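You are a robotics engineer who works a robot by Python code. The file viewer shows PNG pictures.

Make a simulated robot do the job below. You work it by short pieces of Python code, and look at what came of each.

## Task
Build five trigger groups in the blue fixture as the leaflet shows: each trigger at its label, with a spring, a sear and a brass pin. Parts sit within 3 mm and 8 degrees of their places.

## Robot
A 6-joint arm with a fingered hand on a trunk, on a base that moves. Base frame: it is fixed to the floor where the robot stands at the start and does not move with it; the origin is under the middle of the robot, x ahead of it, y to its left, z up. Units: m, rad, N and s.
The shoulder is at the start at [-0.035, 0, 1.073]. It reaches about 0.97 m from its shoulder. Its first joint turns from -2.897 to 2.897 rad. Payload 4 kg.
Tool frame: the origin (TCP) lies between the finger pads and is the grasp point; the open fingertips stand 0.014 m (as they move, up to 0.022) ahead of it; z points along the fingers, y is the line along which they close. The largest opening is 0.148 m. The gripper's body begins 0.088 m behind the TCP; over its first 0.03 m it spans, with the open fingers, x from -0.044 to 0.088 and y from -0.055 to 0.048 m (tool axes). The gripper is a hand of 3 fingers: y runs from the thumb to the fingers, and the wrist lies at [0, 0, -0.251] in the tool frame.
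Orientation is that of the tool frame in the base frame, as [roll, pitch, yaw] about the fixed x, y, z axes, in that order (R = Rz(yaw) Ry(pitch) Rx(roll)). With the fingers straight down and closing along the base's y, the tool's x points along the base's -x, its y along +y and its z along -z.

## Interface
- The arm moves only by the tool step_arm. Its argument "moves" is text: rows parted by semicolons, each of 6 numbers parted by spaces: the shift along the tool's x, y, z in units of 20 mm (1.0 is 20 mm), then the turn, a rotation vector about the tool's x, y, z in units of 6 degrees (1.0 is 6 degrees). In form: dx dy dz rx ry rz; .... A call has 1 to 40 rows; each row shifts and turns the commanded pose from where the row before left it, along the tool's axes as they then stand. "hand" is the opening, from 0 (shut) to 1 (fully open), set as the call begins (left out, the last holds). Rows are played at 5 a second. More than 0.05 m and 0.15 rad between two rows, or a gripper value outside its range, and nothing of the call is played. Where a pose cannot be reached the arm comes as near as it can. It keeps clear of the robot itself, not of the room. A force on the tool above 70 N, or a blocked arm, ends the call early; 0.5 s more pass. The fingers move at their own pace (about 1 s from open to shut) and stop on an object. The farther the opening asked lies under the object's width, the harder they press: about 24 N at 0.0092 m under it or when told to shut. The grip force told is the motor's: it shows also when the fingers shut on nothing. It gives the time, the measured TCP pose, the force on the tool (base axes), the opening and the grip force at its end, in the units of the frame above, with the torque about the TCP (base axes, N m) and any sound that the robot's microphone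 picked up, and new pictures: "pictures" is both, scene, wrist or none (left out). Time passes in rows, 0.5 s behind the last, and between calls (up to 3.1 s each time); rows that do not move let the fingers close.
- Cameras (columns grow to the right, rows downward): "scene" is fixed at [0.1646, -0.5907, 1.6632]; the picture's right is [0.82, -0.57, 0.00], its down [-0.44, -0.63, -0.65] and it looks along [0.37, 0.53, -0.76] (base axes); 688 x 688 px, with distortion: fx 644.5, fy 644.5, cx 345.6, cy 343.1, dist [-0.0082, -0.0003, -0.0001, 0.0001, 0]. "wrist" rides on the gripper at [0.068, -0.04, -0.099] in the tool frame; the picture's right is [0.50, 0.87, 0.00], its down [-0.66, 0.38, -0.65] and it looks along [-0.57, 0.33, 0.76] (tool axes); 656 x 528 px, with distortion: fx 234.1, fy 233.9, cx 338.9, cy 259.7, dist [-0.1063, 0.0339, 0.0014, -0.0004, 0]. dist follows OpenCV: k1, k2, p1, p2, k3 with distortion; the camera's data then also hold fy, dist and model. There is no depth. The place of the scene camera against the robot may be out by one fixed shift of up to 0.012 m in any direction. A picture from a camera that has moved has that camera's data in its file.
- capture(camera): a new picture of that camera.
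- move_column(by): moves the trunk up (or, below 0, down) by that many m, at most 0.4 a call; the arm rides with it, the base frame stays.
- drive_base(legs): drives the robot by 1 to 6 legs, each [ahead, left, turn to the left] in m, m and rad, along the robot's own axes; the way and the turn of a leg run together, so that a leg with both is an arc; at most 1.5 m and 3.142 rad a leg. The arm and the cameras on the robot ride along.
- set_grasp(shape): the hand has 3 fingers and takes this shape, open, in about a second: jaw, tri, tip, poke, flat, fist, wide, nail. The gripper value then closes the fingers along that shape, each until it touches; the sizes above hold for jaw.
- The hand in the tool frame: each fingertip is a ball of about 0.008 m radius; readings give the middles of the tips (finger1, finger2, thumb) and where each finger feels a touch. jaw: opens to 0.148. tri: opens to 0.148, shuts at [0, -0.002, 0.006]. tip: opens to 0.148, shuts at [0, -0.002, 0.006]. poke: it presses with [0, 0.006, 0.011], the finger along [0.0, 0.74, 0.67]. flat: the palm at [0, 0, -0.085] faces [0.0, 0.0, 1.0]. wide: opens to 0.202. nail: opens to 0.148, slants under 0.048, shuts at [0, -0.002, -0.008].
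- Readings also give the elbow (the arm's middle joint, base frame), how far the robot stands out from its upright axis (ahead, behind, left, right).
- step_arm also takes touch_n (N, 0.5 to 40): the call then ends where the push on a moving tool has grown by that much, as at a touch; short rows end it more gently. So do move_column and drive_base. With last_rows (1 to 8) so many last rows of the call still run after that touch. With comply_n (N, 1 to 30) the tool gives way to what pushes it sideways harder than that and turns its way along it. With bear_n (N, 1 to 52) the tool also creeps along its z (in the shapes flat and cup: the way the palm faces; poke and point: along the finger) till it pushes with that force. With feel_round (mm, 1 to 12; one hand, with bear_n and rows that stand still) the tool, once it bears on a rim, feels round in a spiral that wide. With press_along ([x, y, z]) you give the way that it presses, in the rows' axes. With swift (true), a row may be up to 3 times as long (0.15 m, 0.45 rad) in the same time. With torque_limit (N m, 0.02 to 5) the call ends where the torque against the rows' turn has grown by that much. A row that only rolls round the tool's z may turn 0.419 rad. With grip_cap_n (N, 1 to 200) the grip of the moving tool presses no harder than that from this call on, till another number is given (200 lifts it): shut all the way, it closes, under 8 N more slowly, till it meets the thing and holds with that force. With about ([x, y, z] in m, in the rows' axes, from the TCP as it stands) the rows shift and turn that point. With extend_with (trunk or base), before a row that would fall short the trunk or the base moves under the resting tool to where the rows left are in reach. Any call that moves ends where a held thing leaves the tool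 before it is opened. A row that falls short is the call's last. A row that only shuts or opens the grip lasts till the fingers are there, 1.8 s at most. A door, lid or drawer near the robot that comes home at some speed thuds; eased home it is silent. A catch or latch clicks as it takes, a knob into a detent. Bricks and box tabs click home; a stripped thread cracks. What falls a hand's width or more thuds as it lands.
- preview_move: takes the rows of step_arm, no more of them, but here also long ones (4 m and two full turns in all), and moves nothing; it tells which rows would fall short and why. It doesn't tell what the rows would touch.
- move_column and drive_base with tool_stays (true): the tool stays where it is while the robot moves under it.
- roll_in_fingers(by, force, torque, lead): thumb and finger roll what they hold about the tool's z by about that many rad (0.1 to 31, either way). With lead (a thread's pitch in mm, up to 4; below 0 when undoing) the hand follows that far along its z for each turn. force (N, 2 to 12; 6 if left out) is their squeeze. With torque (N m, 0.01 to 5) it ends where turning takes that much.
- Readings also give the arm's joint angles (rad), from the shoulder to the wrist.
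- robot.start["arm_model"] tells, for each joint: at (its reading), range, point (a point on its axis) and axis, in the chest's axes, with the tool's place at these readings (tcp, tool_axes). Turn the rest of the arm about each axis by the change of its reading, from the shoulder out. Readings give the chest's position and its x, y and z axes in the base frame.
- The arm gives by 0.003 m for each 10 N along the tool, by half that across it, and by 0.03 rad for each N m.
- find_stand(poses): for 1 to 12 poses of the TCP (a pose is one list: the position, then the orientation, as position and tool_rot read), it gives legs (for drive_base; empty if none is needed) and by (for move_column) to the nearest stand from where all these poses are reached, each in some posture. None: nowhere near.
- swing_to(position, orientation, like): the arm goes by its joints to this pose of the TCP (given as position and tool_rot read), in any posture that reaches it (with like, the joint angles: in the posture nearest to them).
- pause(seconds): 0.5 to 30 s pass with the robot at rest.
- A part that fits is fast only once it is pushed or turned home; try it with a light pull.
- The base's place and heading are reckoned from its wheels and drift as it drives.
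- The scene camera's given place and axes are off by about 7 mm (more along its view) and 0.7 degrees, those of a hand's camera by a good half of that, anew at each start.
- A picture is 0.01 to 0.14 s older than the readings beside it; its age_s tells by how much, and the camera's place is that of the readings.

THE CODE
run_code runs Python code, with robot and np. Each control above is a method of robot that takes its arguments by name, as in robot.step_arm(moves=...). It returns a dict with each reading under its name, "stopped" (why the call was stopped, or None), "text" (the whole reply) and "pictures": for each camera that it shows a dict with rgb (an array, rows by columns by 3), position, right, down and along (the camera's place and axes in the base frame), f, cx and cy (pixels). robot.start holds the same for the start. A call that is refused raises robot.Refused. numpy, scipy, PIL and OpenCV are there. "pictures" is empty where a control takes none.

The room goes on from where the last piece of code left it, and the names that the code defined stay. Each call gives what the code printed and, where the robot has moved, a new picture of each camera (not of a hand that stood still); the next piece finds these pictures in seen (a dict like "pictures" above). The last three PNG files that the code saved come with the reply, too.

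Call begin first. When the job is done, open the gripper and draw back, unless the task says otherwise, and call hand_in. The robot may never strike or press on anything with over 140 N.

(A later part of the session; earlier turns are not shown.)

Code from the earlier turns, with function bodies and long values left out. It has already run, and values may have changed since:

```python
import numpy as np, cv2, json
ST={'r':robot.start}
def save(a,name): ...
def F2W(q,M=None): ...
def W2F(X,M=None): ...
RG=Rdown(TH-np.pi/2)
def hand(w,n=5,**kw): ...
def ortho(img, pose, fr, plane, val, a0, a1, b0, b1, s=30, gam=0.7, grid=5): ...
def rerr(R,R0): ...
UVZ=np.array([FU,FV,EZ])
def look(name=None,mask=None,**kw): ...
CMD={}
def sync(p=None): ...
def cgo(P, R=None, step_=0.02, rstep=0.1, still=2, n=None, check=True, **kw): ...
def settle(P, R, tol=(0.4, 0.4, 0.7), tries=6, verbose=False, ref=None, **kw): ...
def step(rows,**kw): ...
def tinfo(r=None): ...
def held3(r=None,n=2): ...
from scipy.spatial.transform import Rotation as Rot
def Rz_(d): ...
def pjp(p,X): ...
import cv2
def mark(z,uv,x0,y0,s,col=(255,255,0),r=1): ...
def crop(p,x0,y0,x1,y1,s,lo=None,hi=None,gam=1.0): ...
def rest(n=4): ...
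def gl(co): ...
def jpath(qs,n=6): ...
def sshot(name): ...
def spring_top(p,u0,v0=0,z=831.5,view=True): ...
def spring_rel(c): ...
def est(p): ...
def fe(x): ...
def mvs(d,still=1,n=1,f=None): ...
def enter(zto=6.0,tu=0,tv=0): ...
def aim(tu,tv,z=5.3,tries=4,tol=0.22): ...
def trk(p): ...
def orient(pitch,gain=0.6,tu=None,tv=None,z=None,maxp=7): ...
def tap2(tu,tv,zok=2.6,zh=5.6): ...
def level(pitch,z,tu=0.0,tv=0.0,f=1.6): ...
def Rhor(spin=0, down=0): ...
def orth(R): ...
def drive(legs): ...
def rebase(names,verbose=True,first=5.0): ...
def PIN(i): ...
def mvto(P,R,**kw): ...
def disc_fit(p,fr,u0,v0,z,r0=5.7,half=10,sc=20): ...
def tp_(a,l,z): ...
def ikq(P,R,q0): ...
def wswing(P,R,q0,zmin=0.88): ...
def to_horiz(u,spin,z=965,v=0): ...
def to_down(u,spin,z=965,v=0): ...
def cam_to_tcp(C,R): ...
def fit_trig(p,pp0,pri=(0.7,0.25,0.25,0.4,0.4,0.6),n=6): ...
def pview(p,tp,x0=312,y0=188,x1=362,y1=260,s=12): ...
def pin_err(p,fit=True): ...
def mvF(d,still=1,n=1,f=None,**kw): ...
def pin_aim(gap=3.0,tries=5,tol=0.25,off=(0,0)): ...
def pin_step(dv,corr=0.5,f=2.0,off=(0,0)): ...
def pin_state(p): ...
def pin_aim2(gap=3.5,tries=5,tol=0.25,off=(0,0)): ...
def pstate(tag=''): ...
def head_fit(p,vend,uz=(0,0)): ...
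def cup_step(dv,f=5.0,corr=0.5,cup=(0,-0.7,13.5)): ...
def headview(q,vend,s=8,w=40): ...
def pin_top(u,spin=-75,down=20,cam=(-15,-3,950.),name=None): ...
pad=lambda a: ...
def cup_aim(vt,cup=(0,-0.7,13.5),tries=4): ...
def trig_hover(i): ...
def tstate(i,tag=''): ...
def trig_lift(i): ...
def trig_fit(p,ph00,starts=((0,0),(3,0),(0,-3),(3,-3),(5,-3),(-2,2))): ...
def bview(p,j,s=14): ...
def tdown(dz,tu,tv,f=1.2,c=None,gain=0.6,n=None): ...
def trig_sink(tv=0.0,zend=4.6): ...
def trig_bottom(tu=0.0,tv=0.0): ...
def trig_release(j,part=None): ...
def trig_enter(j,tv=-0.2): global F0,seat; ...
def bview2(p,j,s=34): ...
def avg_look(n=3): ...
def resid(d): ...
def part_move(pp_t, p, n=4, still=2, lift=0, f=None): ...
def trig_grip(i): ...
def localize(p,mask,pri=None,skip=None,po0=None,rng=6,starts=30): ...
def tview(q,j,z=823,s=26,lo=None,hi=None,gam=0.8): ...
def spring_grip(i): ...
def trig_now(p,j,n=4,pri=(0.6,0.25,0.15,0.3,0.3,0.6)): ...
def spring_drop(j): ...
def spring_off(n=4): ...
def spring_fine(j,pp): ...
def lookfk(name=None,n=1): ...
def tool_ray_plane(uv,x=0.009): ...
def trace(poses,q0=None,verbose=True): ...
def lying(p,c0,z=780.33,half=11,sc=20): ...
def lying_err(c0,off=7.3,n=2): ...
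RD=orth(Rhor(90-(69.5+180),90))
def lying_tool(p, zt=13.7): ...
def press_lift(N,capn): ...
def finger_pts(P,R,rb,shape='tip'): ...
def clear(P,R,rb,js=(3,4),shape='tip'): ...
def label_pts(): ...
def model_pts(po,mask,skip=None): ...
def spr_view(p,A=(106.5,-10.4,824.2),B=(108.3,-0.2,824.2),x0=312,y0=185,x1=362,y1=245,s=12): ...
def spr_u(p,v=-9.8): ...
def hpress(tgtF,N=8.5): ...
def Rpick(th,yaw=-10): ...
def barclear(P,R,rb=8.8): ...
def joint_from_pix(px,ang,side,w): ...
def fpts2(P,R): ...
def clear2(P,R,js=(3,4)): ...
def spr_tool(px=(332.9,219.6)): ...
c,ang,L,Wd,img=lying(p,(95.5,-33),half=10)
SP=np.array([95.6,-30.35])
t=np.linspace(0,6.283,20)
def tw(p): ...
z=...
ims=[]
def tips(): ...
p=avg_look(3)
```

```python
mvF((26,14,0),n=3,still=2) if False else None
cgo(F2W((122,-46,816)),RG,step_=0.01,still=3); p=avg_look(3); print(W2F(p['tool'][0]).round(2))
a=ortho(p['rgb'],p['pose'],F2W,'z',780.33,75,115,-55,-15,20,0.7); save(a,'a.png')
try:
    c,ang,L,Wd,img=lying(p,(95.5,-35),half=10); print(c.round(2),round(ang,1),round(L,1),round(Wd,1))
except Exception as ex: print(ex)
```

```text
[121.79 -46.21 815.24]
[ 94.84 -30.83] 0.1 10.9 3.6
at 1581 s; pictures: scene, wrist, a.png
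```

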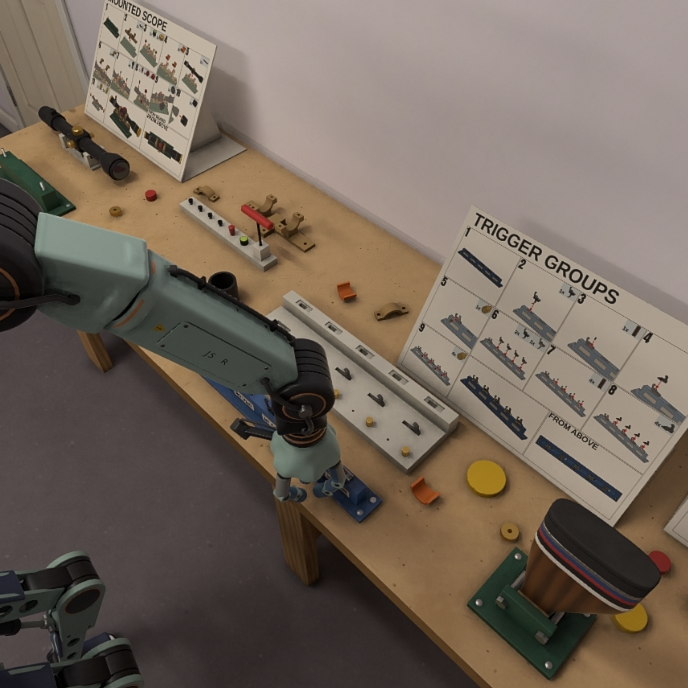

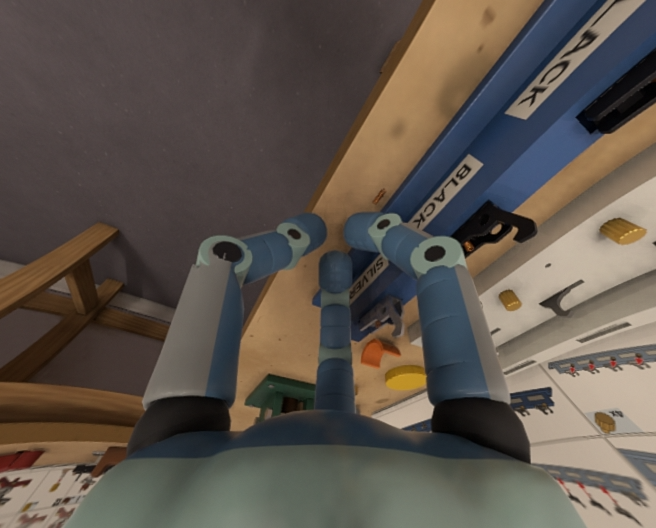

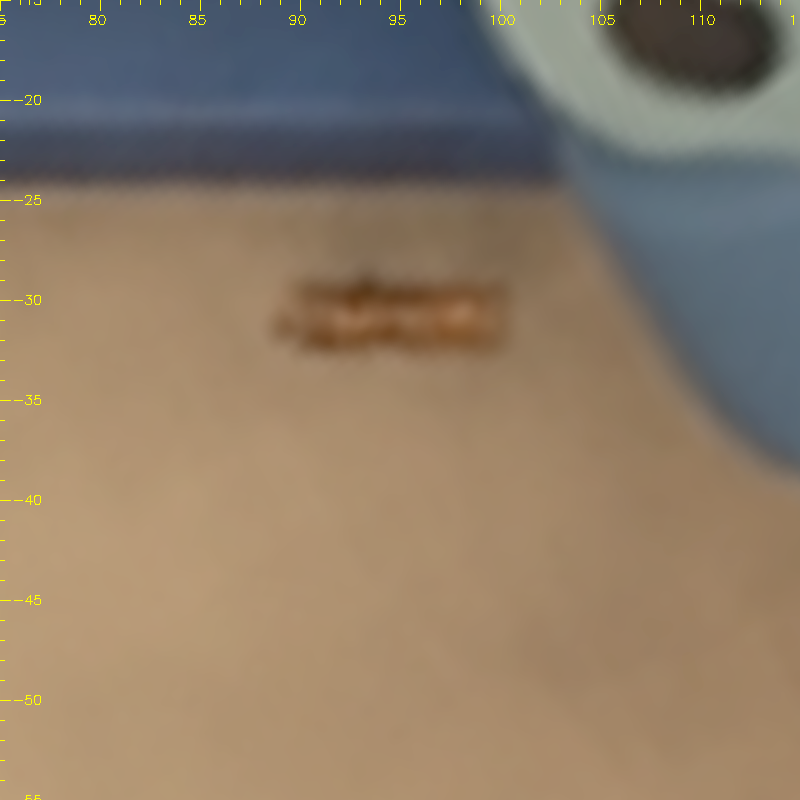

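```python
SP=np.array([95.1,-30.7])
cgo(F2W((95.2,-44,806)),RG,step_=0.01,still=1)
p,e=settle(F2W((95.2,-40.2,797.5)),RG,tol=(0.45,0.45,1.0),step_=0.004,tries=7,verbose=True)
for k in range(8):
    p=look(); e=np.array([95.2,-39.9,0])-W2F(p['tool'][0]); g=np.clip(e,-1,1)*0.5*(np.abs(e)>0.3); g[2]=-0.9
    mvF(g,n=1,still=1); fo=rest(2); p=look(); print(fo,W2F(p['tool'][0]).round(2),tinfo()[8:32],tw(p))
    t_=tw(p)
    if fo[2]>1.5 and sum(x is not None and x[2]<785 for x in t_)>=2 or fo[2]>5: break
r=step([[0]*6]*5,hand=0.0,grip_cap_n=5,bear_n=3); p=sync(); print(r['stopped'],W2F(p['tool'][0]).round(2),tinfo()[:48],tw(p),tips().tolist(),r.get('mean force'))
```

```text
e [-0.45 -0.01  0.48] [-3.5 -0.3  2.6] 0.89 [0.11, -0.28, -0.09]
[ 0.05 -0.16 -0.03] [ 94.74 -40.17 796.97]  r [13.5 13.9 14. ] w 12 []
[-0.08  0.08  0.11] [ 94.84 -40.2  795.98]  r [13.5 13.9 14. ] w 12 []
[-0.09 -0.3  -0.03] [ 95.56 -39.45 794.99]  r [13.5 13.9 14. ] w 12 []
[ 0.08 -0.32  1.88] [ 95.53 -39.54 794.6 ]  r [13.5 13.9 14. ] w 12 [None, None, [95.5, -55.9, 779.4]]
[-0.74  0.57  3.7 ] [ 95.22 -40.69 794.86]  r [13.5 13.9 15.4] w 12 [[84.5, -34.4, 780.7], None, [95.5, -56.4, 780.2]]
None [ 95.25 -40.74 795.39] t 1590.7 r [7.7 6.9 6. ] w 0.0 gf 5.5 touch None [] [[6.3, 4.5, 7.3], [-6.1, 3.2, 6.4], [0.4, -6.0, 7.4]] [-0.22, 1.03, 3.8]
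at 1591 s; pictures: scene, wrist
```

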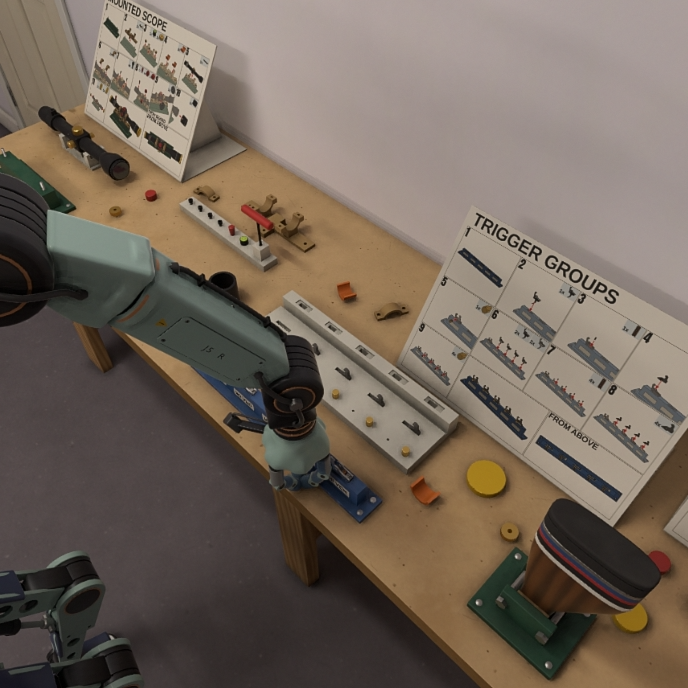

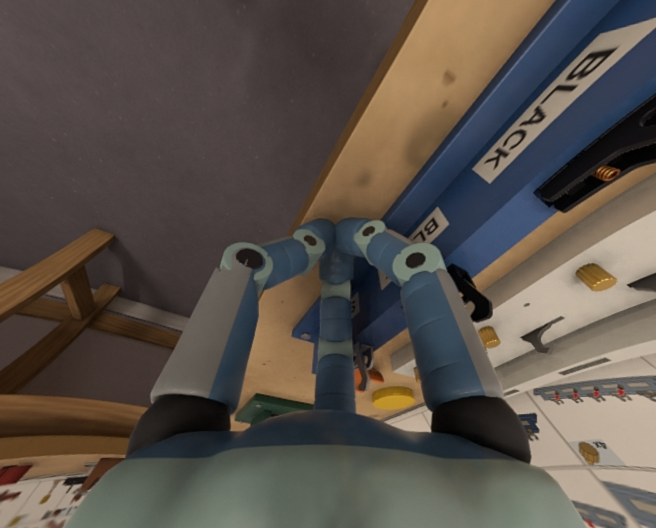

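```python
mvF((0,0,2),n=2,still=1); print(rest(2),tinfo())
mvF((0,0,2),n=2,still=1); hand(0.085,3,grip_cap_n=3)
mvF((0,-4,8),n=3,still=0)
cgo(F2W((122,-46,816)),RG,step_=0.01,still=3); p=avg_look(3); print(W2F(p['tool'][0]).round(2))
a=ortho(p['rgb'],p['pose'],F2W,'z',780.33,75,115,-55,-15,20,0.7); save(a,'a.png')
```

```text
[0.26 0.01 0.13] t 1592.2 r [7.7 6.9 6. ] w 0.0 gf 5.3 touch None
[121.81 -45.58 815.48]
at 1597 s; pictures: scene, wrist, a.png
```

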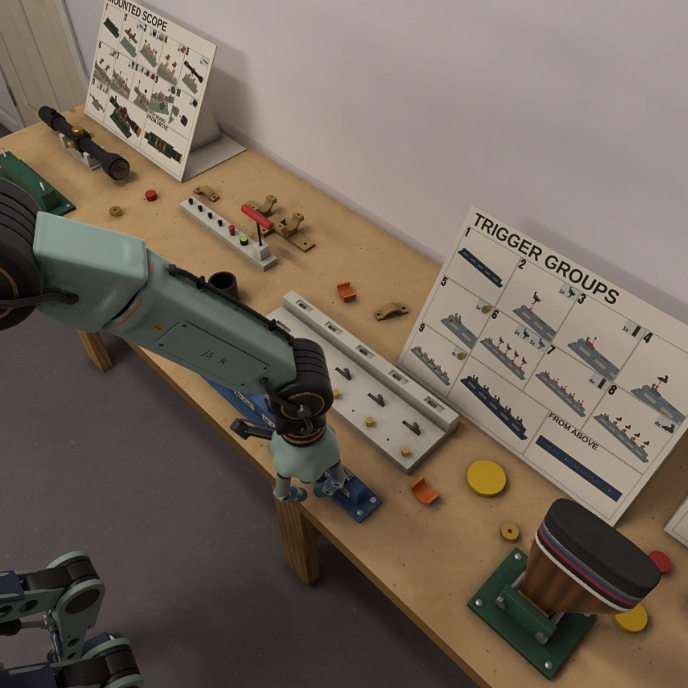

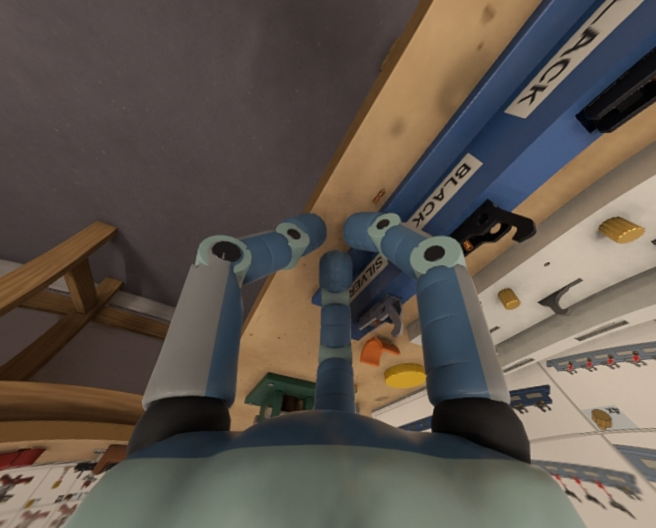

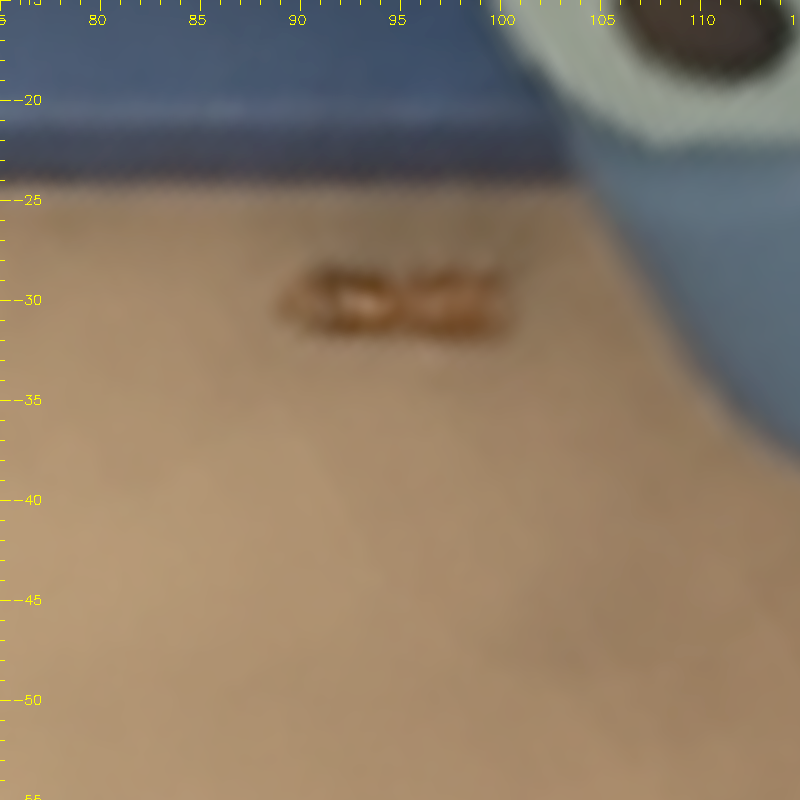

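```python
cgo(F2W((95.2,-44,806)),RG,step_=0.01,still=1)
p,e=settle(F2W((95.1,-40.0,797.5)),RG,tol=(0.45,0.45,1.0),step_=0.004,tries=7)
hand(0.07,3)
for k in range(9):
    p=look(); e=np.array([95.1,-38.9,795.1])-W2F(p['tool'][0]); 
    if (np.abs(e)<[0.55,0.35,0.3]).all(): break
    g=np.clip(e,-1.5,1.5)*0.55*(np.abs(e)>0.2)
    mvF(g,n=1,still=1); fo=rest(2); p=look(); print(fo,W2F(p['tool'][0]).round(2),tinfo()[8:32],tw(p))
    if np.linalg.norm(fo)>3: break
hand(0.0,3,grip_cap_n=2); p=look(); print(W2F(p['tool'][0]).round(2),tinfo()[:44],tw(p))
if held3(n=2) and ST['r']['width']>0.0005:
    for k in range(4):
        mvF((0,-3.5,0.5 if k==0 else 0),n=2,still=0); p=look(); print(W2F(p['tool'][0]).round(2),tinfo()[:44],tw(p))
        if not held3(n=2): break
```

```text
[ 0.11 -0.03 -0.28] [ 95.04 -39.97 796.49]  r [13.1 12.5 12.8] w 10 []
[ 0.44 -0.01  0.01] [ 95.69 -39.31 795.57]  r [13.1 12.5 12.8] w 10 []
[-0.04  0.02  0.12] [ 95.7  -39.32 795.58]  r [13.1 12.5 12.8] w 10 []
[0.2  0.05 0.45] [ 94.95 -39.95 794.91]  r [13.1 12.5 12.8] w 10 []
[-0.34 -0.    0.56] [ 94.95 -39.95 794.92]  r [13.1 12.5 12.8] w 10 []
[ 0.5  -0.85  2.61] [ 94.95 -38.88 794.76]  r [12.1 12.5 12.8] w 10 [None, None, [93.4, -53.9, 780.1]]
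[ 0.45 -1.3   2.52] [ 94.96 -38.87 794.78]  r [12.8 12.5 12.8] w 11 [None, None, [93.1, -53.9, 779.7]]
[-0.12 -1.2   0.35] [ 95.38 -38.73 795.05]  r [12.8 12.7 12.8] w 10 [[60.3, -9.9, 823.9], [130.8, -9.7, 824.5], None]
[ 96.04 -38.21 794.95] t 1613.0 r [10.  10.2  6.9] w 1.5 gf 2.3 tou [[90.3, -32.2, 781.2], [100.4, -32.2, 782.0], None]
[ 95.17 -42.08 796.18] t 1613.8 r [10.  10.2  6.9] w 1.5 gf 2.2 tou [[89.6, -36.1, 782.8], [100.1, -35.6, 783.4], None]
[ 95.25 -45.52 795.25] t 1614.6 r [10.  10.2  6.9] w 1.5 gf 2.6 tou [[90.5, -39.4, 782.1], [100.4, -39.0, 782.6], None]
[ 95.85 -49.16 795.43] t 1615.3 r [10.  10.2  6.9] w 1.5 gf 2.1 tou [[90.9, -43.1, 782.8], [100.5, -42.9, 783.2], None]
[ 94.96 -52.65 795.39] t 1616.1 r [10.  10.2  6.9] w 1.5 gf 1.7 tou [[89.7, -46.8, 781.7], [99.7, -47.0, 782.2], None]
at 1616 s; pictures: scene, wrist
```

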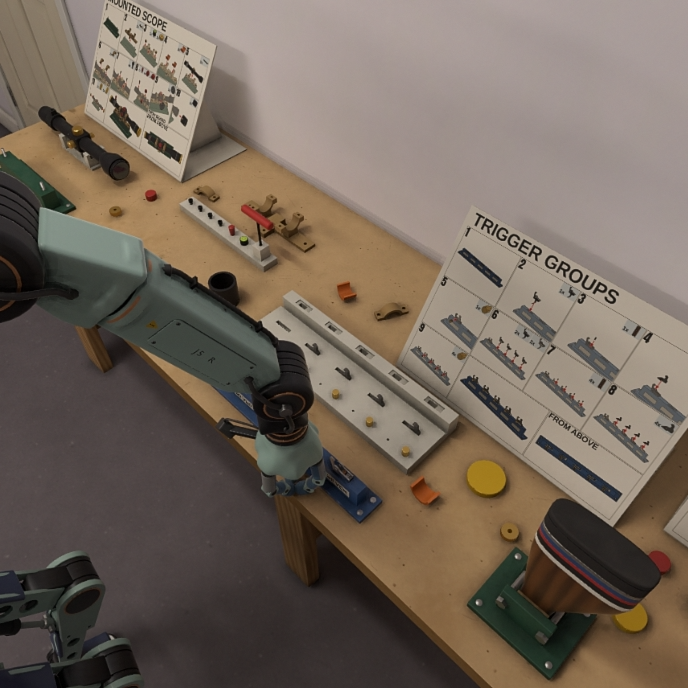

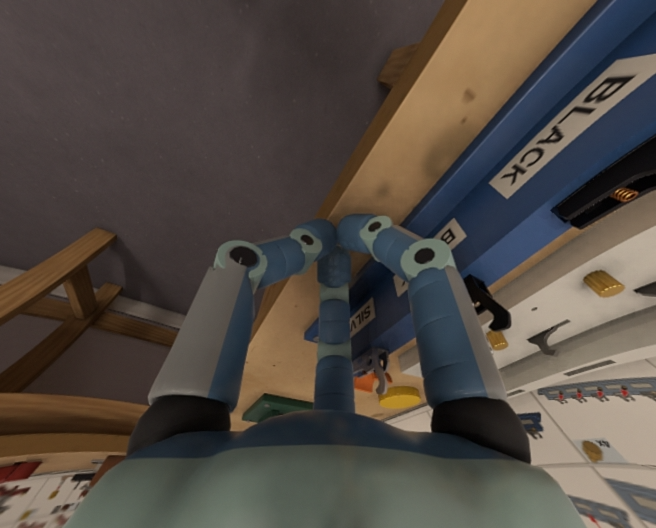

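```python
def tt2(): 
    t_=ST['r'].get('touch'); return None if not t_ else [None if x is None else (np.array(x)*1000).round(1).tolist() for x in t_]
ok=True
for P,R,st_ in [((100,-47,798),RG,0.004),((150,-47,798.5),RG,0.012),((200,-47,798.5),RG,0.014),((245,-45,798.5),RG,0.014),((275,-20,798.5),Rz_(-30)@RG,0.012),((278,-12,798.5),Rz_(-90)@RG,0.01)]:
    cgo(F2W(P),R,step_=st_,rstep=0.13,still=0); print(P,tinfo()[:44],tt2(),ST['r']['force'])
    if not held3(n=2): ok=False; break
p=look(); print(W2F(p['tool'][0]).round(2),p['q']['inl'])
```

```text
(100, -47, 798) t 1616.9 r [10.  10.2  6.9] w 1.5 gf 2.2 tou [[5.0, 6.5, 13.0], [-4.7, 5.8, 13.5], None] [-0.4, 0.9, 0.3]
(150, -47, 798.5) t 1618.3 r [10.  10.2  6.9] w 1.5 gf 2.1 tou [[5.3, 6.4, 13.3], [-5.3, 5.9, 12.4], None] [0.1, 0.4, 0.3]
(200, -47, 798.5) t 1619.6 r [10.  10.2  6.9] w 1.5 gf 2.3 tou [[4.4, 6.5, 12.9], [-4.4, 6.3, 12.6], None] [0.4, -0.2, 0.5]
(245, -45, 798.5) t 1620.8 r [10.  10.2  6.9] w 1.5 gf 2.0 tou [[4.4, 6.3, 12.5], [-5.3, 5.6, 13.0], None] [0.6, -0.2, -0.5]
(275, -20, 798.5) t 1622.1 r [10.  10.2  6.9] w 1.5 gf 1.4 tou [[4.6, 5.8, 12.8], [-4.7, 5.4, 12.5], None] [1.0, 0.1, -0.4]
(278, -12, 798.5) t 1624.2 r [10.  10.2  6.9] w 1.5 gf 1.7 tou [[4.6, 6.0, 13.4], [-4.9, 6.1, 12.8], None] [-0.9, 0.0, 1.0]
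[279.26 -14.15 798.45] 0.65
at 1624 s; pictures: scene, wrist
```

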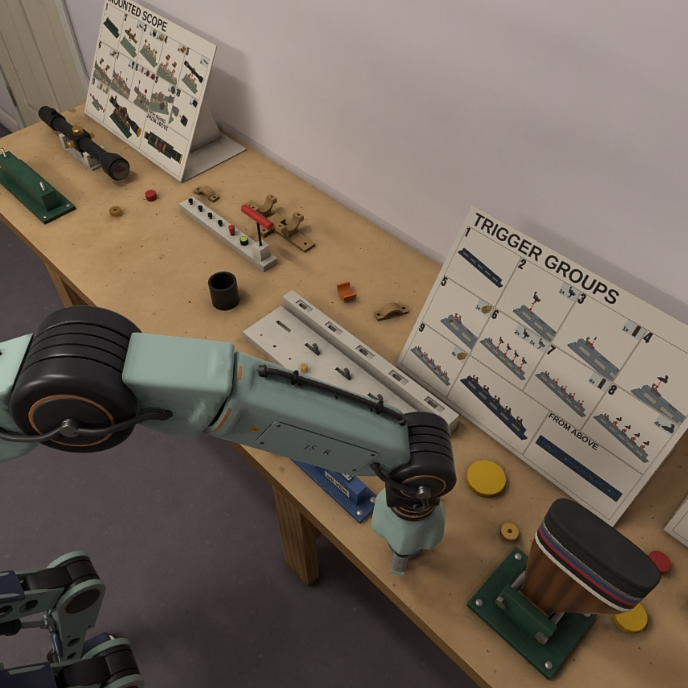

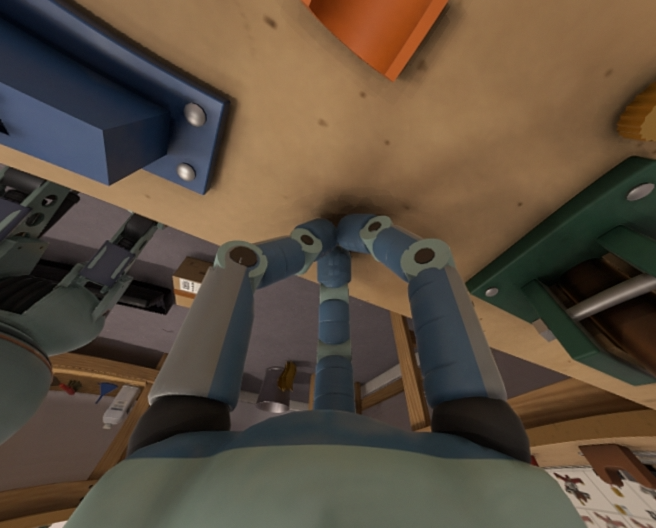

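```python
def lower_touch(dz=0.8,N=0.8,n=10):
    for k in range(n):
        mvF((0,0,-dz),n=1,still=1); fo=rest(2); print('  ',fo,tt2())
        if fo[2]>N: break
    return fo
lower_touch(); p0_=look(); print(W2F(p0_['tool'][0]).round(2))
hand(0.07,3); hand(0.3,4); p=avg_look(3); print(W2F(p['tool'][0]).round(2))
def tool_ortho(p,zt,half=20,sc=20):
    T2=lambda X: p['tool'][0]+np.asarray(X,float)@p['tool'][1].T/1000
    return ortho(p['rgb'],p['pose'],T2,'z',zt,-half,half,-half,half,sc,0.8)
zt=W2F(p['tool'][0])[2]-780.33; print(zt)
save(tool_ortho(p,zt),'a.png')
# arm pose for the corner grip
for spin in (60,-60):
    Rc=Rz_(45)@orth(Rhor(spin,10)); Pc=F2W((192.5,-17.5,825.4))
    print(spin); trace([(CMD['P'],CMD['R']),(F2W((230,-50,900)),Rz_(45)@orth(Rhor(spin,90))),(F2W((230,-50,900)),Rz_(45)@orth(Rhor(spin,50))),(F2W((220,-45,860)),Rc),(Pc,Rc)])
```

```text
[ 0.29 -0.    0.12] [[5.1, 6.3, 12.7], [-5.2, 5.7, 12.8], None]
   [-0.21  0.42  0.41] [[4.2, 5.7, 13.0], [-5.3, 6.5, 13.2], None]
   [-0.12  0.25 -0.14] [[5.1, 6.9, 13.4], [-4.6, 7.0, 13.2], None]
   [ 0.12 -0.23  0.54] [[4.8, 5.2, 14.3], [-5.3, 6.2, 12.2], None]
   [ 0.13 -0.16  2.41] [[6.0, 7.6, 14.1], [-5.2, 5.9, 12.7], None]
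[280.05 -13.22 796.4 ]
[280.07 -13.15 796.12]
15.78802115216456
60
[230. -50. 900.] [0.53 0.66 0.   1.34 0.1  1.   1.6 ] min|q6| 0.99 True
[230. -50. 900.] [0.79 0.78 0.   1.33 0.87 1.23 0.94] min|q6| 1.0 True
[220. -45. 860.] [0.87 1.19 0.   1.12 1.35 1.7  0.67] min|q6| 1.28 True
[193. -18. 825.] [0.8  1.24 0.   1.12 1.39 1.64 0.63] min|q6| 1.64 True
-60
[230. -50. 900.] [ 0.53  0.66  0.    1.34  0.1   1.   -0.5 ] min|q6| 0.99 True
[230. -50. 900.] [ 0.79  0.78  0.    1.33  0.87  1.23 -1.15] min|q6| 1.0 True
[220. -45. 860.] [ 0.87  1.19  0.    1.12  1.35  1.7  -1.43] min|q6| 1.28 True
[193. -18. 825.] [ 0.8   1.24  0.    1.12  1.39  1.64 -1.46] min|q6| 1.64 True
at 1634 s; pictures: scene, wrist, a.png
```

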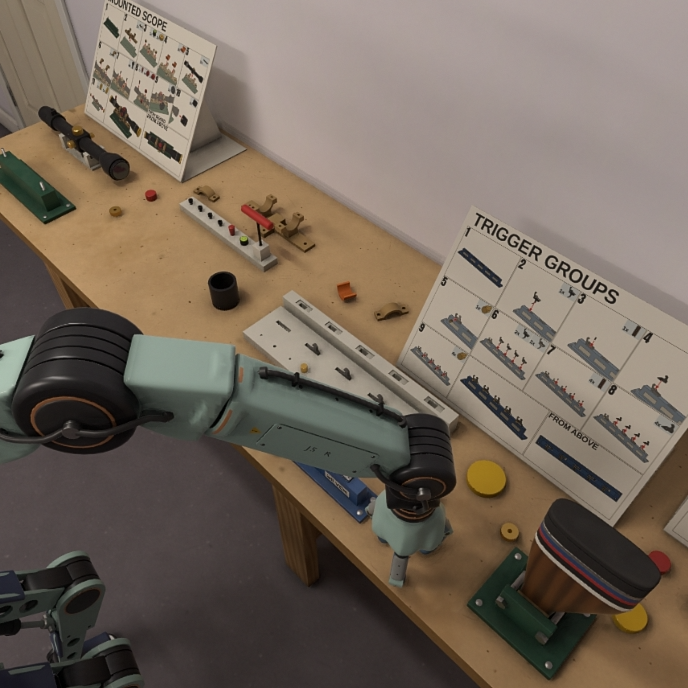

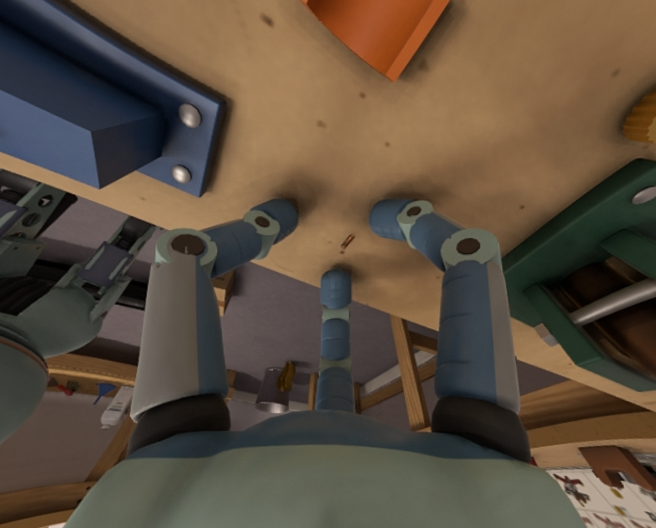

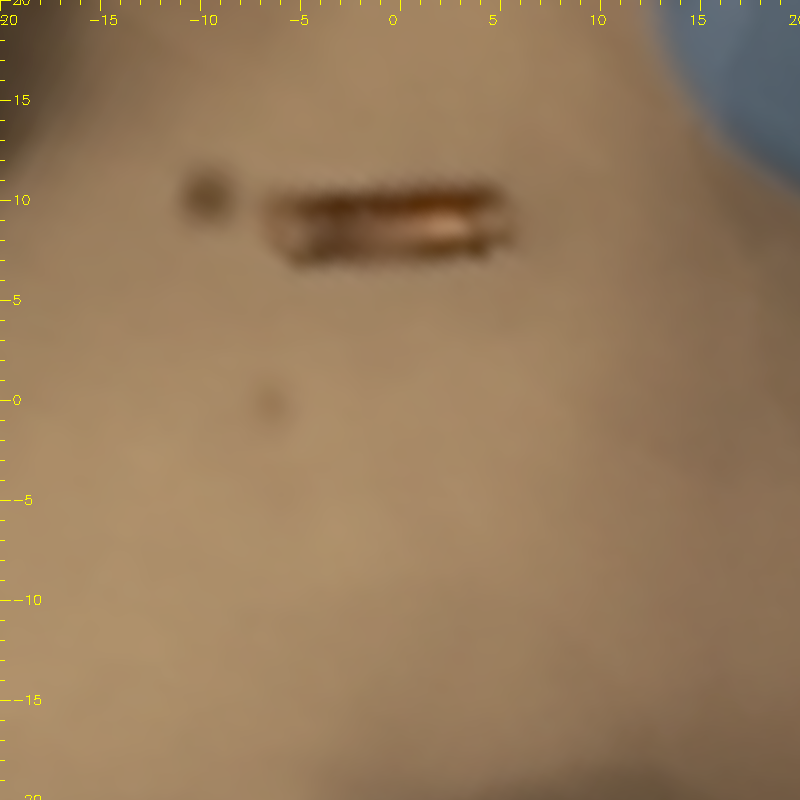

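```python
R_=CMD['R']; d=UVZ@R_@np.array([-0.5,0.9,0]); mvF(d+[0,0,0.6],n=1,still=1)
hand(0.07,4); p=avg_look(2); print(W2F(p['tool'][0]).round(2))
for k in range(6):
    mvF((0,0,-0.6),n=1,still=1); fo=rest(2); print(fo,tt2())
    if fo[2]>0.6: break
p=avg_look(2); print(W2F(p['tool'][0]).round(2)); a=tool_ortho(p,14.3,half=16,sc=16)
hand(0.0,3,grip_cap_n=2); print(tinfo()[:44],tt2()); hand(0.0,2); print(tinfo()[:44],tt2())
mvF((0,0,3),n=3,still=1); print(tinfo()[:44],tt2())
save(a,'a.png')
```

```text
[280.69 -13.87 796.08]
[-0.34 -0.02  0.13] None
[-0.27 -0.33 -0.02] None
[ 0.14  0.25 -0.26] None
[-0.23  0.04  1.81] [None, None, [-0.3, -12.5, 14.2]]
[280.36 -13.95 794.61]
t 1647.2 r [11.6 13.4 10.3] w 13.2 gf 1.8 to [None, None, [-0.9, -12.9, 13.7]]
t 1648.0 r [11.6 13.4 10.3] w 13.2 gf 2.0 to [None, None, [-1.1, -12.0, 14.4]]
t 1649.6 r [10.1 12.1  8.3] w 3.5 gf 0.0 tou [[4.1, 5.7, 11.3], [-6.8, 6.6, 12.4], None]
at 1650 s; pictures: scene, wrist, a.png
```

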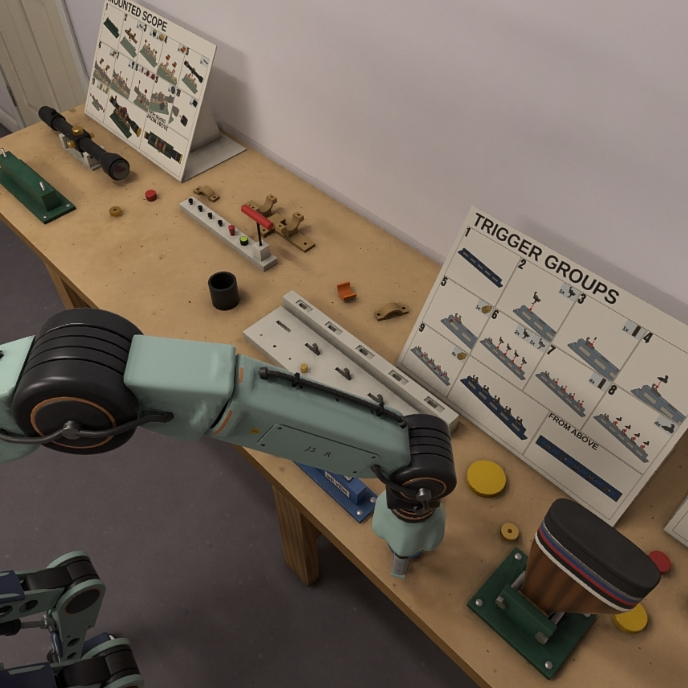

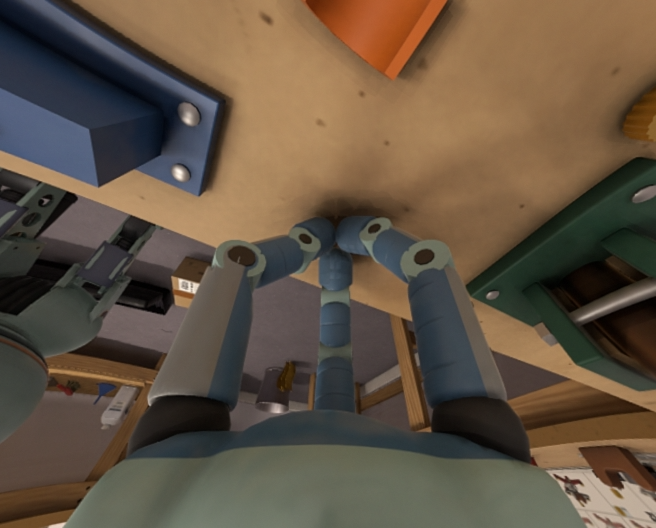

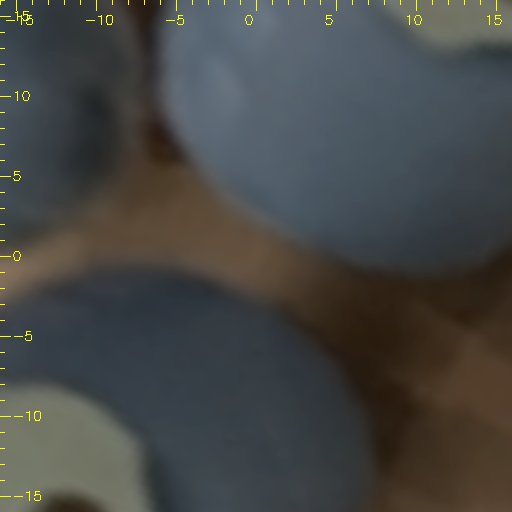

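```python
T_=[]
for k in range(4):
    hand(0.0,1); print(tinfo()[:44],tt2()); 
    if held3(n=2): T_.append([tt2()[0],tt2()[1]])
print(np.mean(T_,0).round(2)); assert len(T_)==4
RD=Rz_(-45)@RG
cgo(F2W((262,-8,812)),RD,step_=0.006,rstep=0.1,still=0); print(tinfo()[:44],tt2()); assert held3()
cgo(F2W((240,-4,848)),RD,step_=0.008,still=0); print(tinfo()[:44],tt2()); assert held3()
cgo(F2W((174,-10,846)),RD,step_=0.01,still=2); print(tinfo()[:44],tt2())
p=avg_look(3); print(W2F(p['tool'][0]).round(2),rerr(p['tool'][1],RD),p['q']['inl'])
```

```text
t 1650.2 r [ 8.3 11.5  7.1] w 1.5 gf 2.0 tou [None, [-7.2, 6.0, 12.6], None]
t 1650.5 r [ 8.3 11.5  7.1] w 1.4 gf 1.8 tou [None, [-6.6, 5.7, 13.5], None]
t 1650.8 r [ 8.3 11.5  7.1] w 1.7 gf 1.8 tou [None, [-6.0, 6.4, 12.9], None]
t 1651.1 r [ 8.3 11.5  7.1] w 1.7 gf 2.1 tou [None, [-6.1, 6.1, 12.8], None]
numpy/_core/fromnumeric.py:3860: RuntimeWarning: Mean of empty slice.
  return _methods._mean(a, axis=axis, dtype=dtype,
numpy/_core/_methods.py:144: RuntimeWarning: invalid value encountered in scalar divide
  ret = ret.dtype.type(ret / rcount)
nan
Traceback (most recent call last):
  File "code314", line 5, in <module>
    print(np.mean(T_,0).round(2)); assert len(T_)==4
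                                          ^^^^^^^^^^
AssertionError
at 1651 s; pictures: scene, wrist
```

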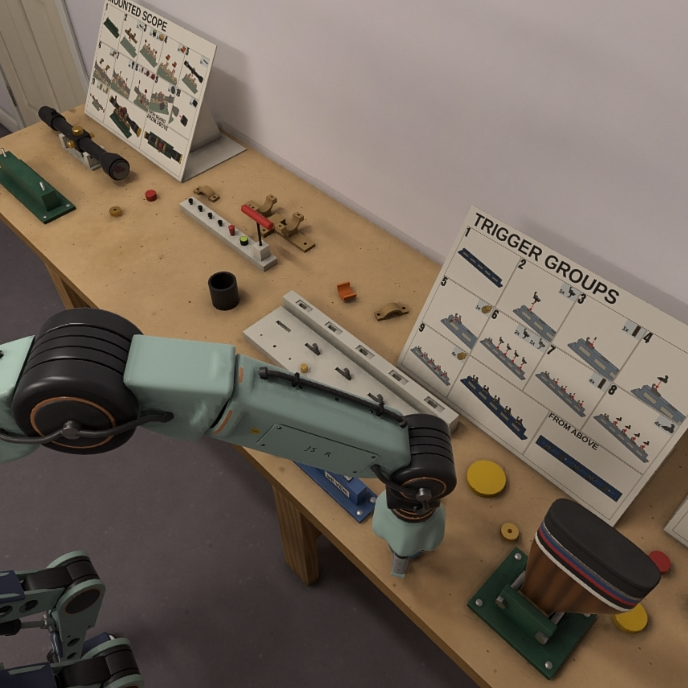

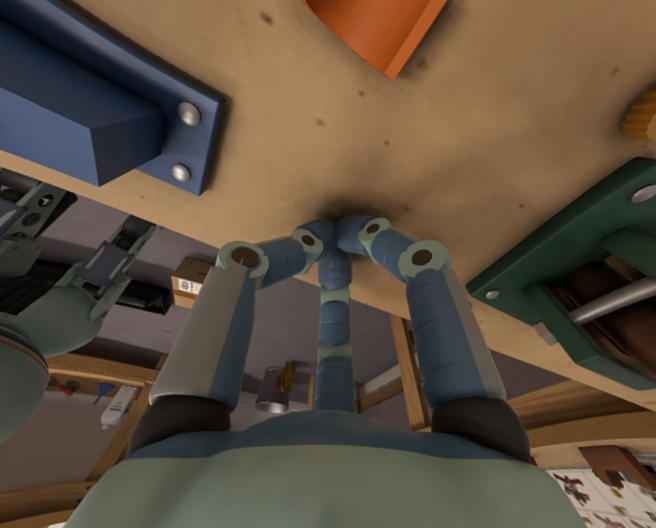

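```python
for k in range(4):
    hand(0.0,2,grip_cap_n=3); print(tinfo()[:44],tt2(),tips().tolist())
```

```text
t 1651.6 r [ 8.3 11.5  5.6] w 1.0 gf 3.1 tou [None, [-5.6, 4.5, 12.6], None] [[7.3, 4.0, 5.5], [-10.5, 4.7, 5.7], [0.0, -5.6, 6.4]]
t 1652.1 r [ 8.3 11.5  5.6] w 0.9 gf 3.4 tou [None, [-5.8, 4.8, 12.6], None] [[7.3, 4.0, 5.5], [-10.5, 4.7, 5.7], [0.0, -5.6, 6.4]]
t 1652.6 r [ 8.3 11.5  5.6] w 0.9 gf 2.7 tou [None, [-5.7, 5.1, 13.8], None] [[7.3, 4.0, 5.5], [-10.5, 4.7, 5.7], [0.0, -5.6, 6.4]]
t 1653.1 r [ 8.3 11.5  5.6] w 0.9 gf 2.9 tou [None, [-5.9, 5.2, 12.9], None] [[7.3, 4.0, 5.5], [-10.5, 4.7, 5.7], [0.0, -5.6, 6.4]]
at 1653 s; pictures: scene, wrist
```

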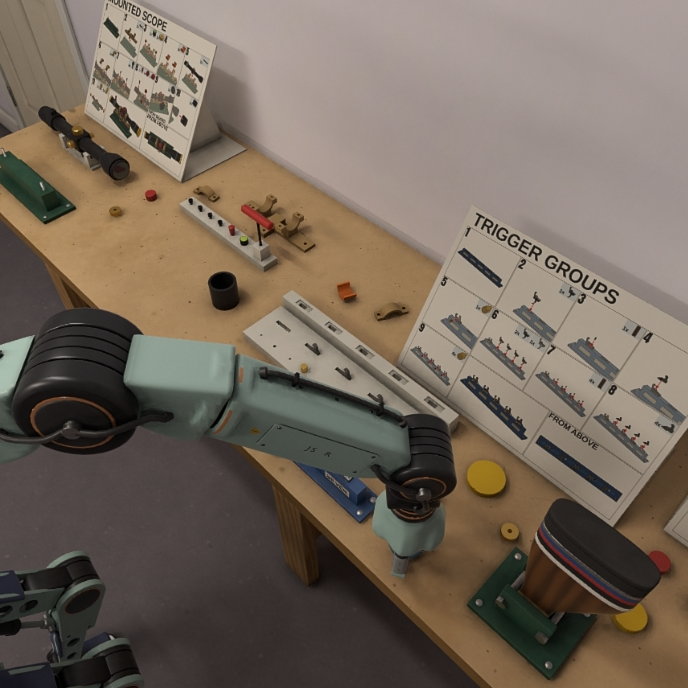

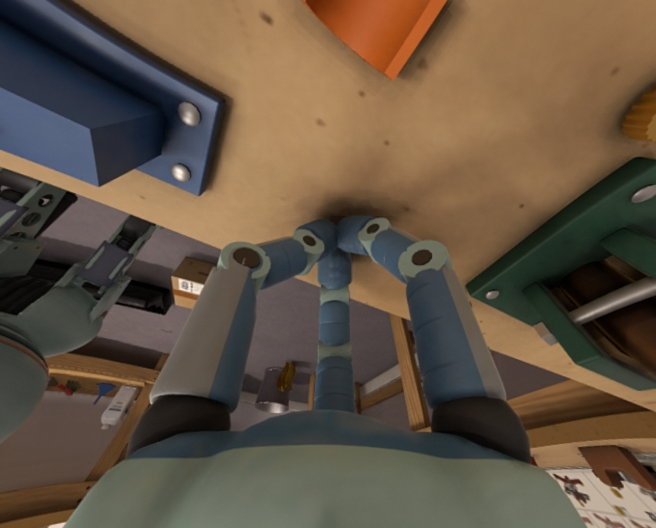

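```python
def spr_in_tool(p,zt,c0=(0,8),half=11,sc=20,mode='wood'):
    T2=lambda X: p['tool'][0]+np.asarray(X,float)@p['tool'][1].T/1000
    a=ortho(p['rgb'],p['pose'],T2,'z',zt,c0[0]-half,c0[0]+half,c0[1]-half,c0[1]+half,sc,1.0); f=cv2.GaussianBlur(a.astype(np.float32),(0,0),3)
    y=f[...,2]/(f[...,0]+8); wood=(f[...,0]>f[...,2]*1.15); bg=np.median(y[wood]); lo=np.percentile(y[wood],1.5); m=((y<(bg+lo)/2)&wood).astype(np.uint8); m[:30]=0; m[:,:40]=0
    m=cv2.morphologyEx(m,cv2.MORPH_CLOSE,np.ones((15,15)))
    n,lab,st,ce=cv2.connectedComponentsWithStats(m); k=1+np.argmax(st[1:,4]); pts=np.argwhere(lab==k)[:,::-1].astype(np.float32)
    hull=cv2.convexHull(pts); M=cv2.moments(hull); c=np.array([M['m10'],M['m01']])/M['m00']; ang=-0.5*np.arctan2(2*M['mu11'],M['mu20']-M['mu02'])
    img=(np.clip(a/np.percentile(a,98),0,1)**0.8*255).astype(np.uint8).copy(); cv2.polylines(img,[hull.astype(np.int32)],True,(0,255,0),1)
    return np.array([c0[0]-half+c[0]/sc,c0[1]+half-c[1]/sc]),np.degrees(ang),img
hand(0.0,2,grip_cap_n=2)
lower_touch(dz=0.7,N=0.7); hand(0.07,3); hand(0.3,4); p=avg_look(3); print(W2F(p['tool'][0]).round(2))
c,ang,img=spr_in_tool(p,14.6); print(c.round(2),round(ang,1)); save(img,'a.png')
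```

```text
[ 0.41 -0.4   0.97] [[4.2, 4.4, 10.6], [-5.7, 5.2, 12.8], None]
[280.38 -13.81 796.06]
[-0.94  5.6 ] 9.3
at 1658 s; pictures: scene, wrist, a.png
```

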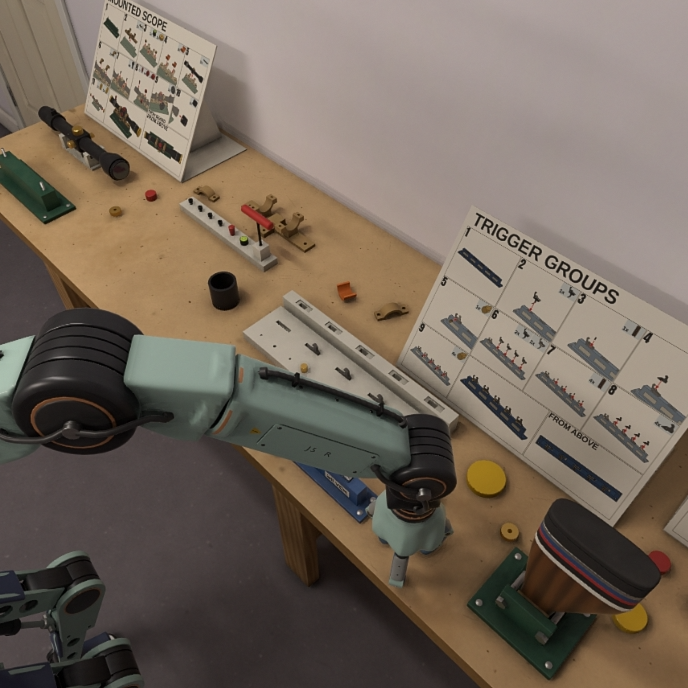

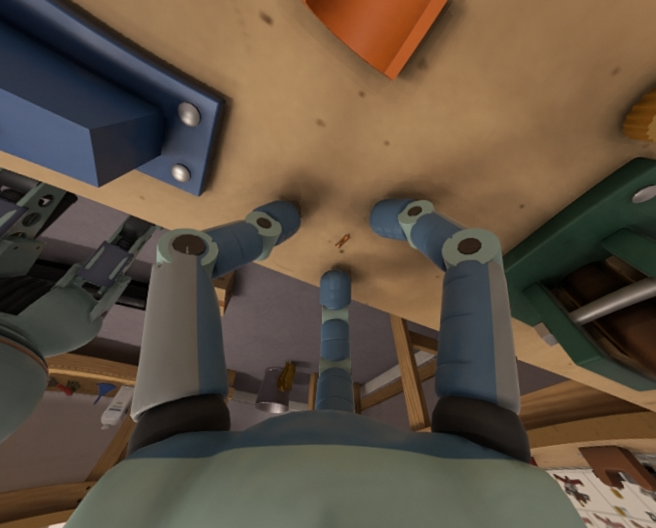

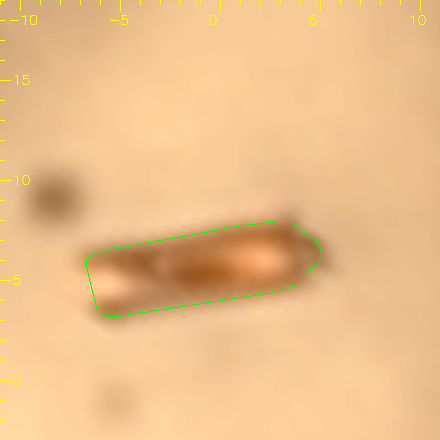

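```python
def align_ee(zsurf,ztcp,want=(-0.1,7.3),tries=7,fn=None):
    fn=fn or spr_in_tool
    for k in range(tries):
        p=avg_look(2); z=W2F(p['tool'][0])[2]; c,ang,img=fn(p,z-zsurf-1.72); e=c-np.array(want); print(c.round(2),round(ang,1),round(z,2))
        if np.abs(e).max()<0.45 and abs(ang)<3 and abs(z-ztcp)<0.3: break
        d=UVZ@CMD['R']@np.r_[e*np.where(np.abs(e)>1.2,0.9,0.6),0]; d[2]=(ztcp-z)*0.6
        if abs(ang)>=3:
            Rn=CMD['R']@Rot.from_rotvec([0,0,np.radians(ang)]).as_matrix(); w=np.r_[want,0]/1000
            cgo(CMD['P']+(CMD['R']-Rn)@w+d@UVZ/1000,Rn,still=2)
        else: mvF(d,n=1,still=2)
    return p,c,ang,img
p,c,ang,img=align_ee(779.2,795.4)
hand(0.07,4); print(rest(2),tt2())
hand(0.0,3,grip_cap_n=2); print(tinfo()[:44],tt2()); hand(0.0,2); print(tinfo()[:44],tt2())
mvF((0,0,3),n=3,still=1); print(tinfo()[:44],tt2()); hand(0.0,3); print(tinfo()[:44],tt2())
save(img,'a.png')
```

```text
[-1.29  5.79] 9.4 796.03
[0.52 6.71] -0.6 793.89
[-1.03  7.87] -0.2 795.64
[-0.09  6.91] 0.3 795.53
[-0.22  0.09  0.12] None
t 1663.5 r [8.4 9.3 6.4] w 0.3 gf 2.2 touch  [[5.1, 3.6, 11.5], [-5.8, 5.3, 13.1], None]
t 1663.9 r [8.4 9.7 6.4] w 0.3 gf 2.1 touch  [[5.0, 2.8, 11.1], [-5.5, 5.2, 12.5], None]
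t 1665.0 r [7.7 9.3 6.4] w 0.3 gf 1.3 touch  None
t 1665.7 r [7.7 9.3 6.4] w 0.3 gf 2.1 touch  None
at 1666 s; pictures: scene, wrist, a.png
```

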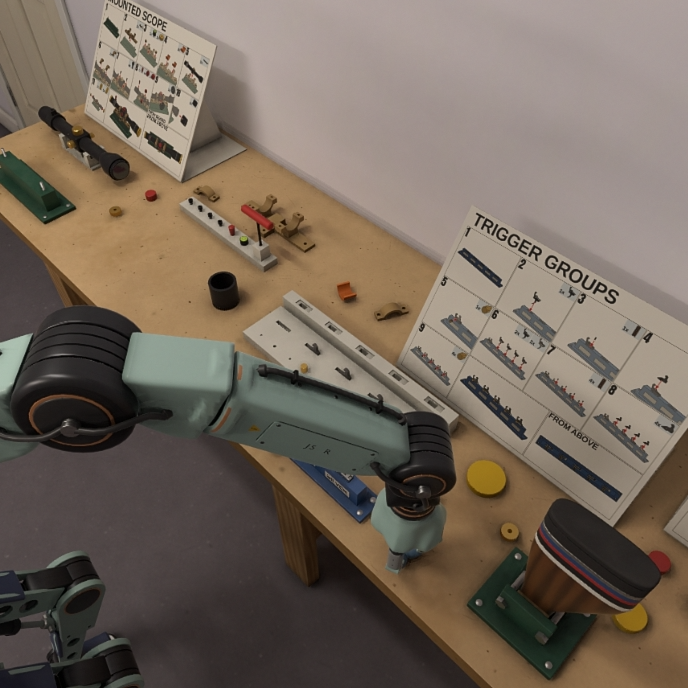

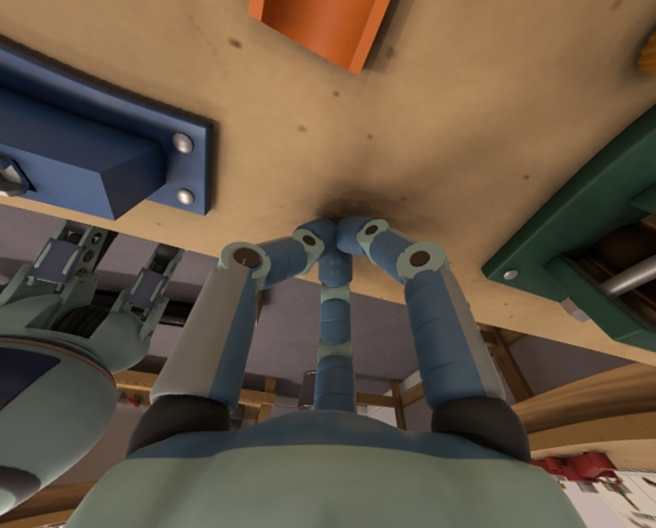

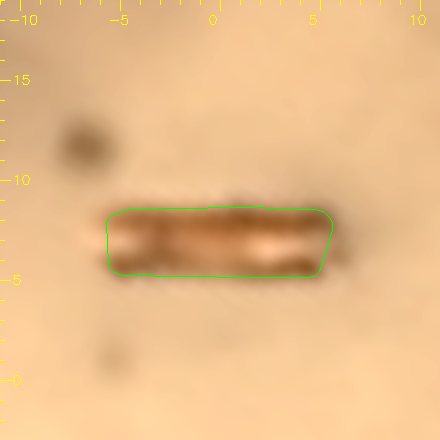

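```python
mvF((0,0,-2),n=2,still=1); hand(0.07,3); hand(0.3,4)
p,c,ang,img=align_ee(779.2,795.9,want=(-0.1,7.6))
hand(0.07,4)
for k in range(8):
    mvF((0,0,-0.5),n=1,still=1); fo=rest(2); print(fo,tt2())
    if fo[2]>0.5: break
p=avg_look(2); print(W2F(p['tool'][0]).round(2))
hand(0.0,3,grip_cap_n=2); print(tinfo()[:44],tt2())
for k in range(5):
    mvF((0,0,0.6),n=1,still=1); print(tinfo()[:44],tt2(),ST['r']['force'])
hand(0.0,4); print(tinfo()[:44],tt2())
save(img,'a.png')
```

```text
[-1.45  2.98] 12.0 797.41
[0.9  6.82] 0.7 794.83
[-0.04  8.2 ] 0.0 797.31
[0.07 7.14] 0.1 794.78
[-0.86  7.71] -0.5 797.19
[-0.35  7.37] -0.1 795.34
[0.24 8.05] -0.4 795.92
[-0.21  0.15  0.25] None
[-0.03  0.15  1.36] None
[274.73 -11.96 794.79]
t 1680.5 r [ 9.2 10.2  8. ] w 1.0 gf 1.9 tou [[5.2, 4.0, 11.9], [-6.3, 5.6, 13.4], None]
t 1681.3 r [ 9.3 10.2  7.7] w 2.1 gf 1.3 tou [[4.6, 4.7, 12.0], [-5.6, 5.7, 13.2], None] [-0.6, -0.9, 3.0]
t 1681.8 r [ 9.3 10.2  7.7] w 2.1 gf 2.1 tou [[5.4, 3.9, 12.1], [-6.4, 6.1, 13.2], None] [-0.4, -0.9, 1.1]
t 1682.3 r [8.1 9.2 7.7] w 2.3 gf 2.0 touch  None [0.1, -0.3, -0.4]
t 1683.1 r [8.1 8.1 8. ] w 0.1 gf 2.1 touch  None [-0.7, 0.5, 0.4]
t 1683.7 r [8.1 8.1 8. ] w 0.1 gf 1.8 touch  None [0.4, -0.9, -0.1]
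t 1684.7 r [8.2 8.6 7.3] w 0.1 gf 1.9 touch  None
at 1685 s; pictures: scene, wrist, a.png
```

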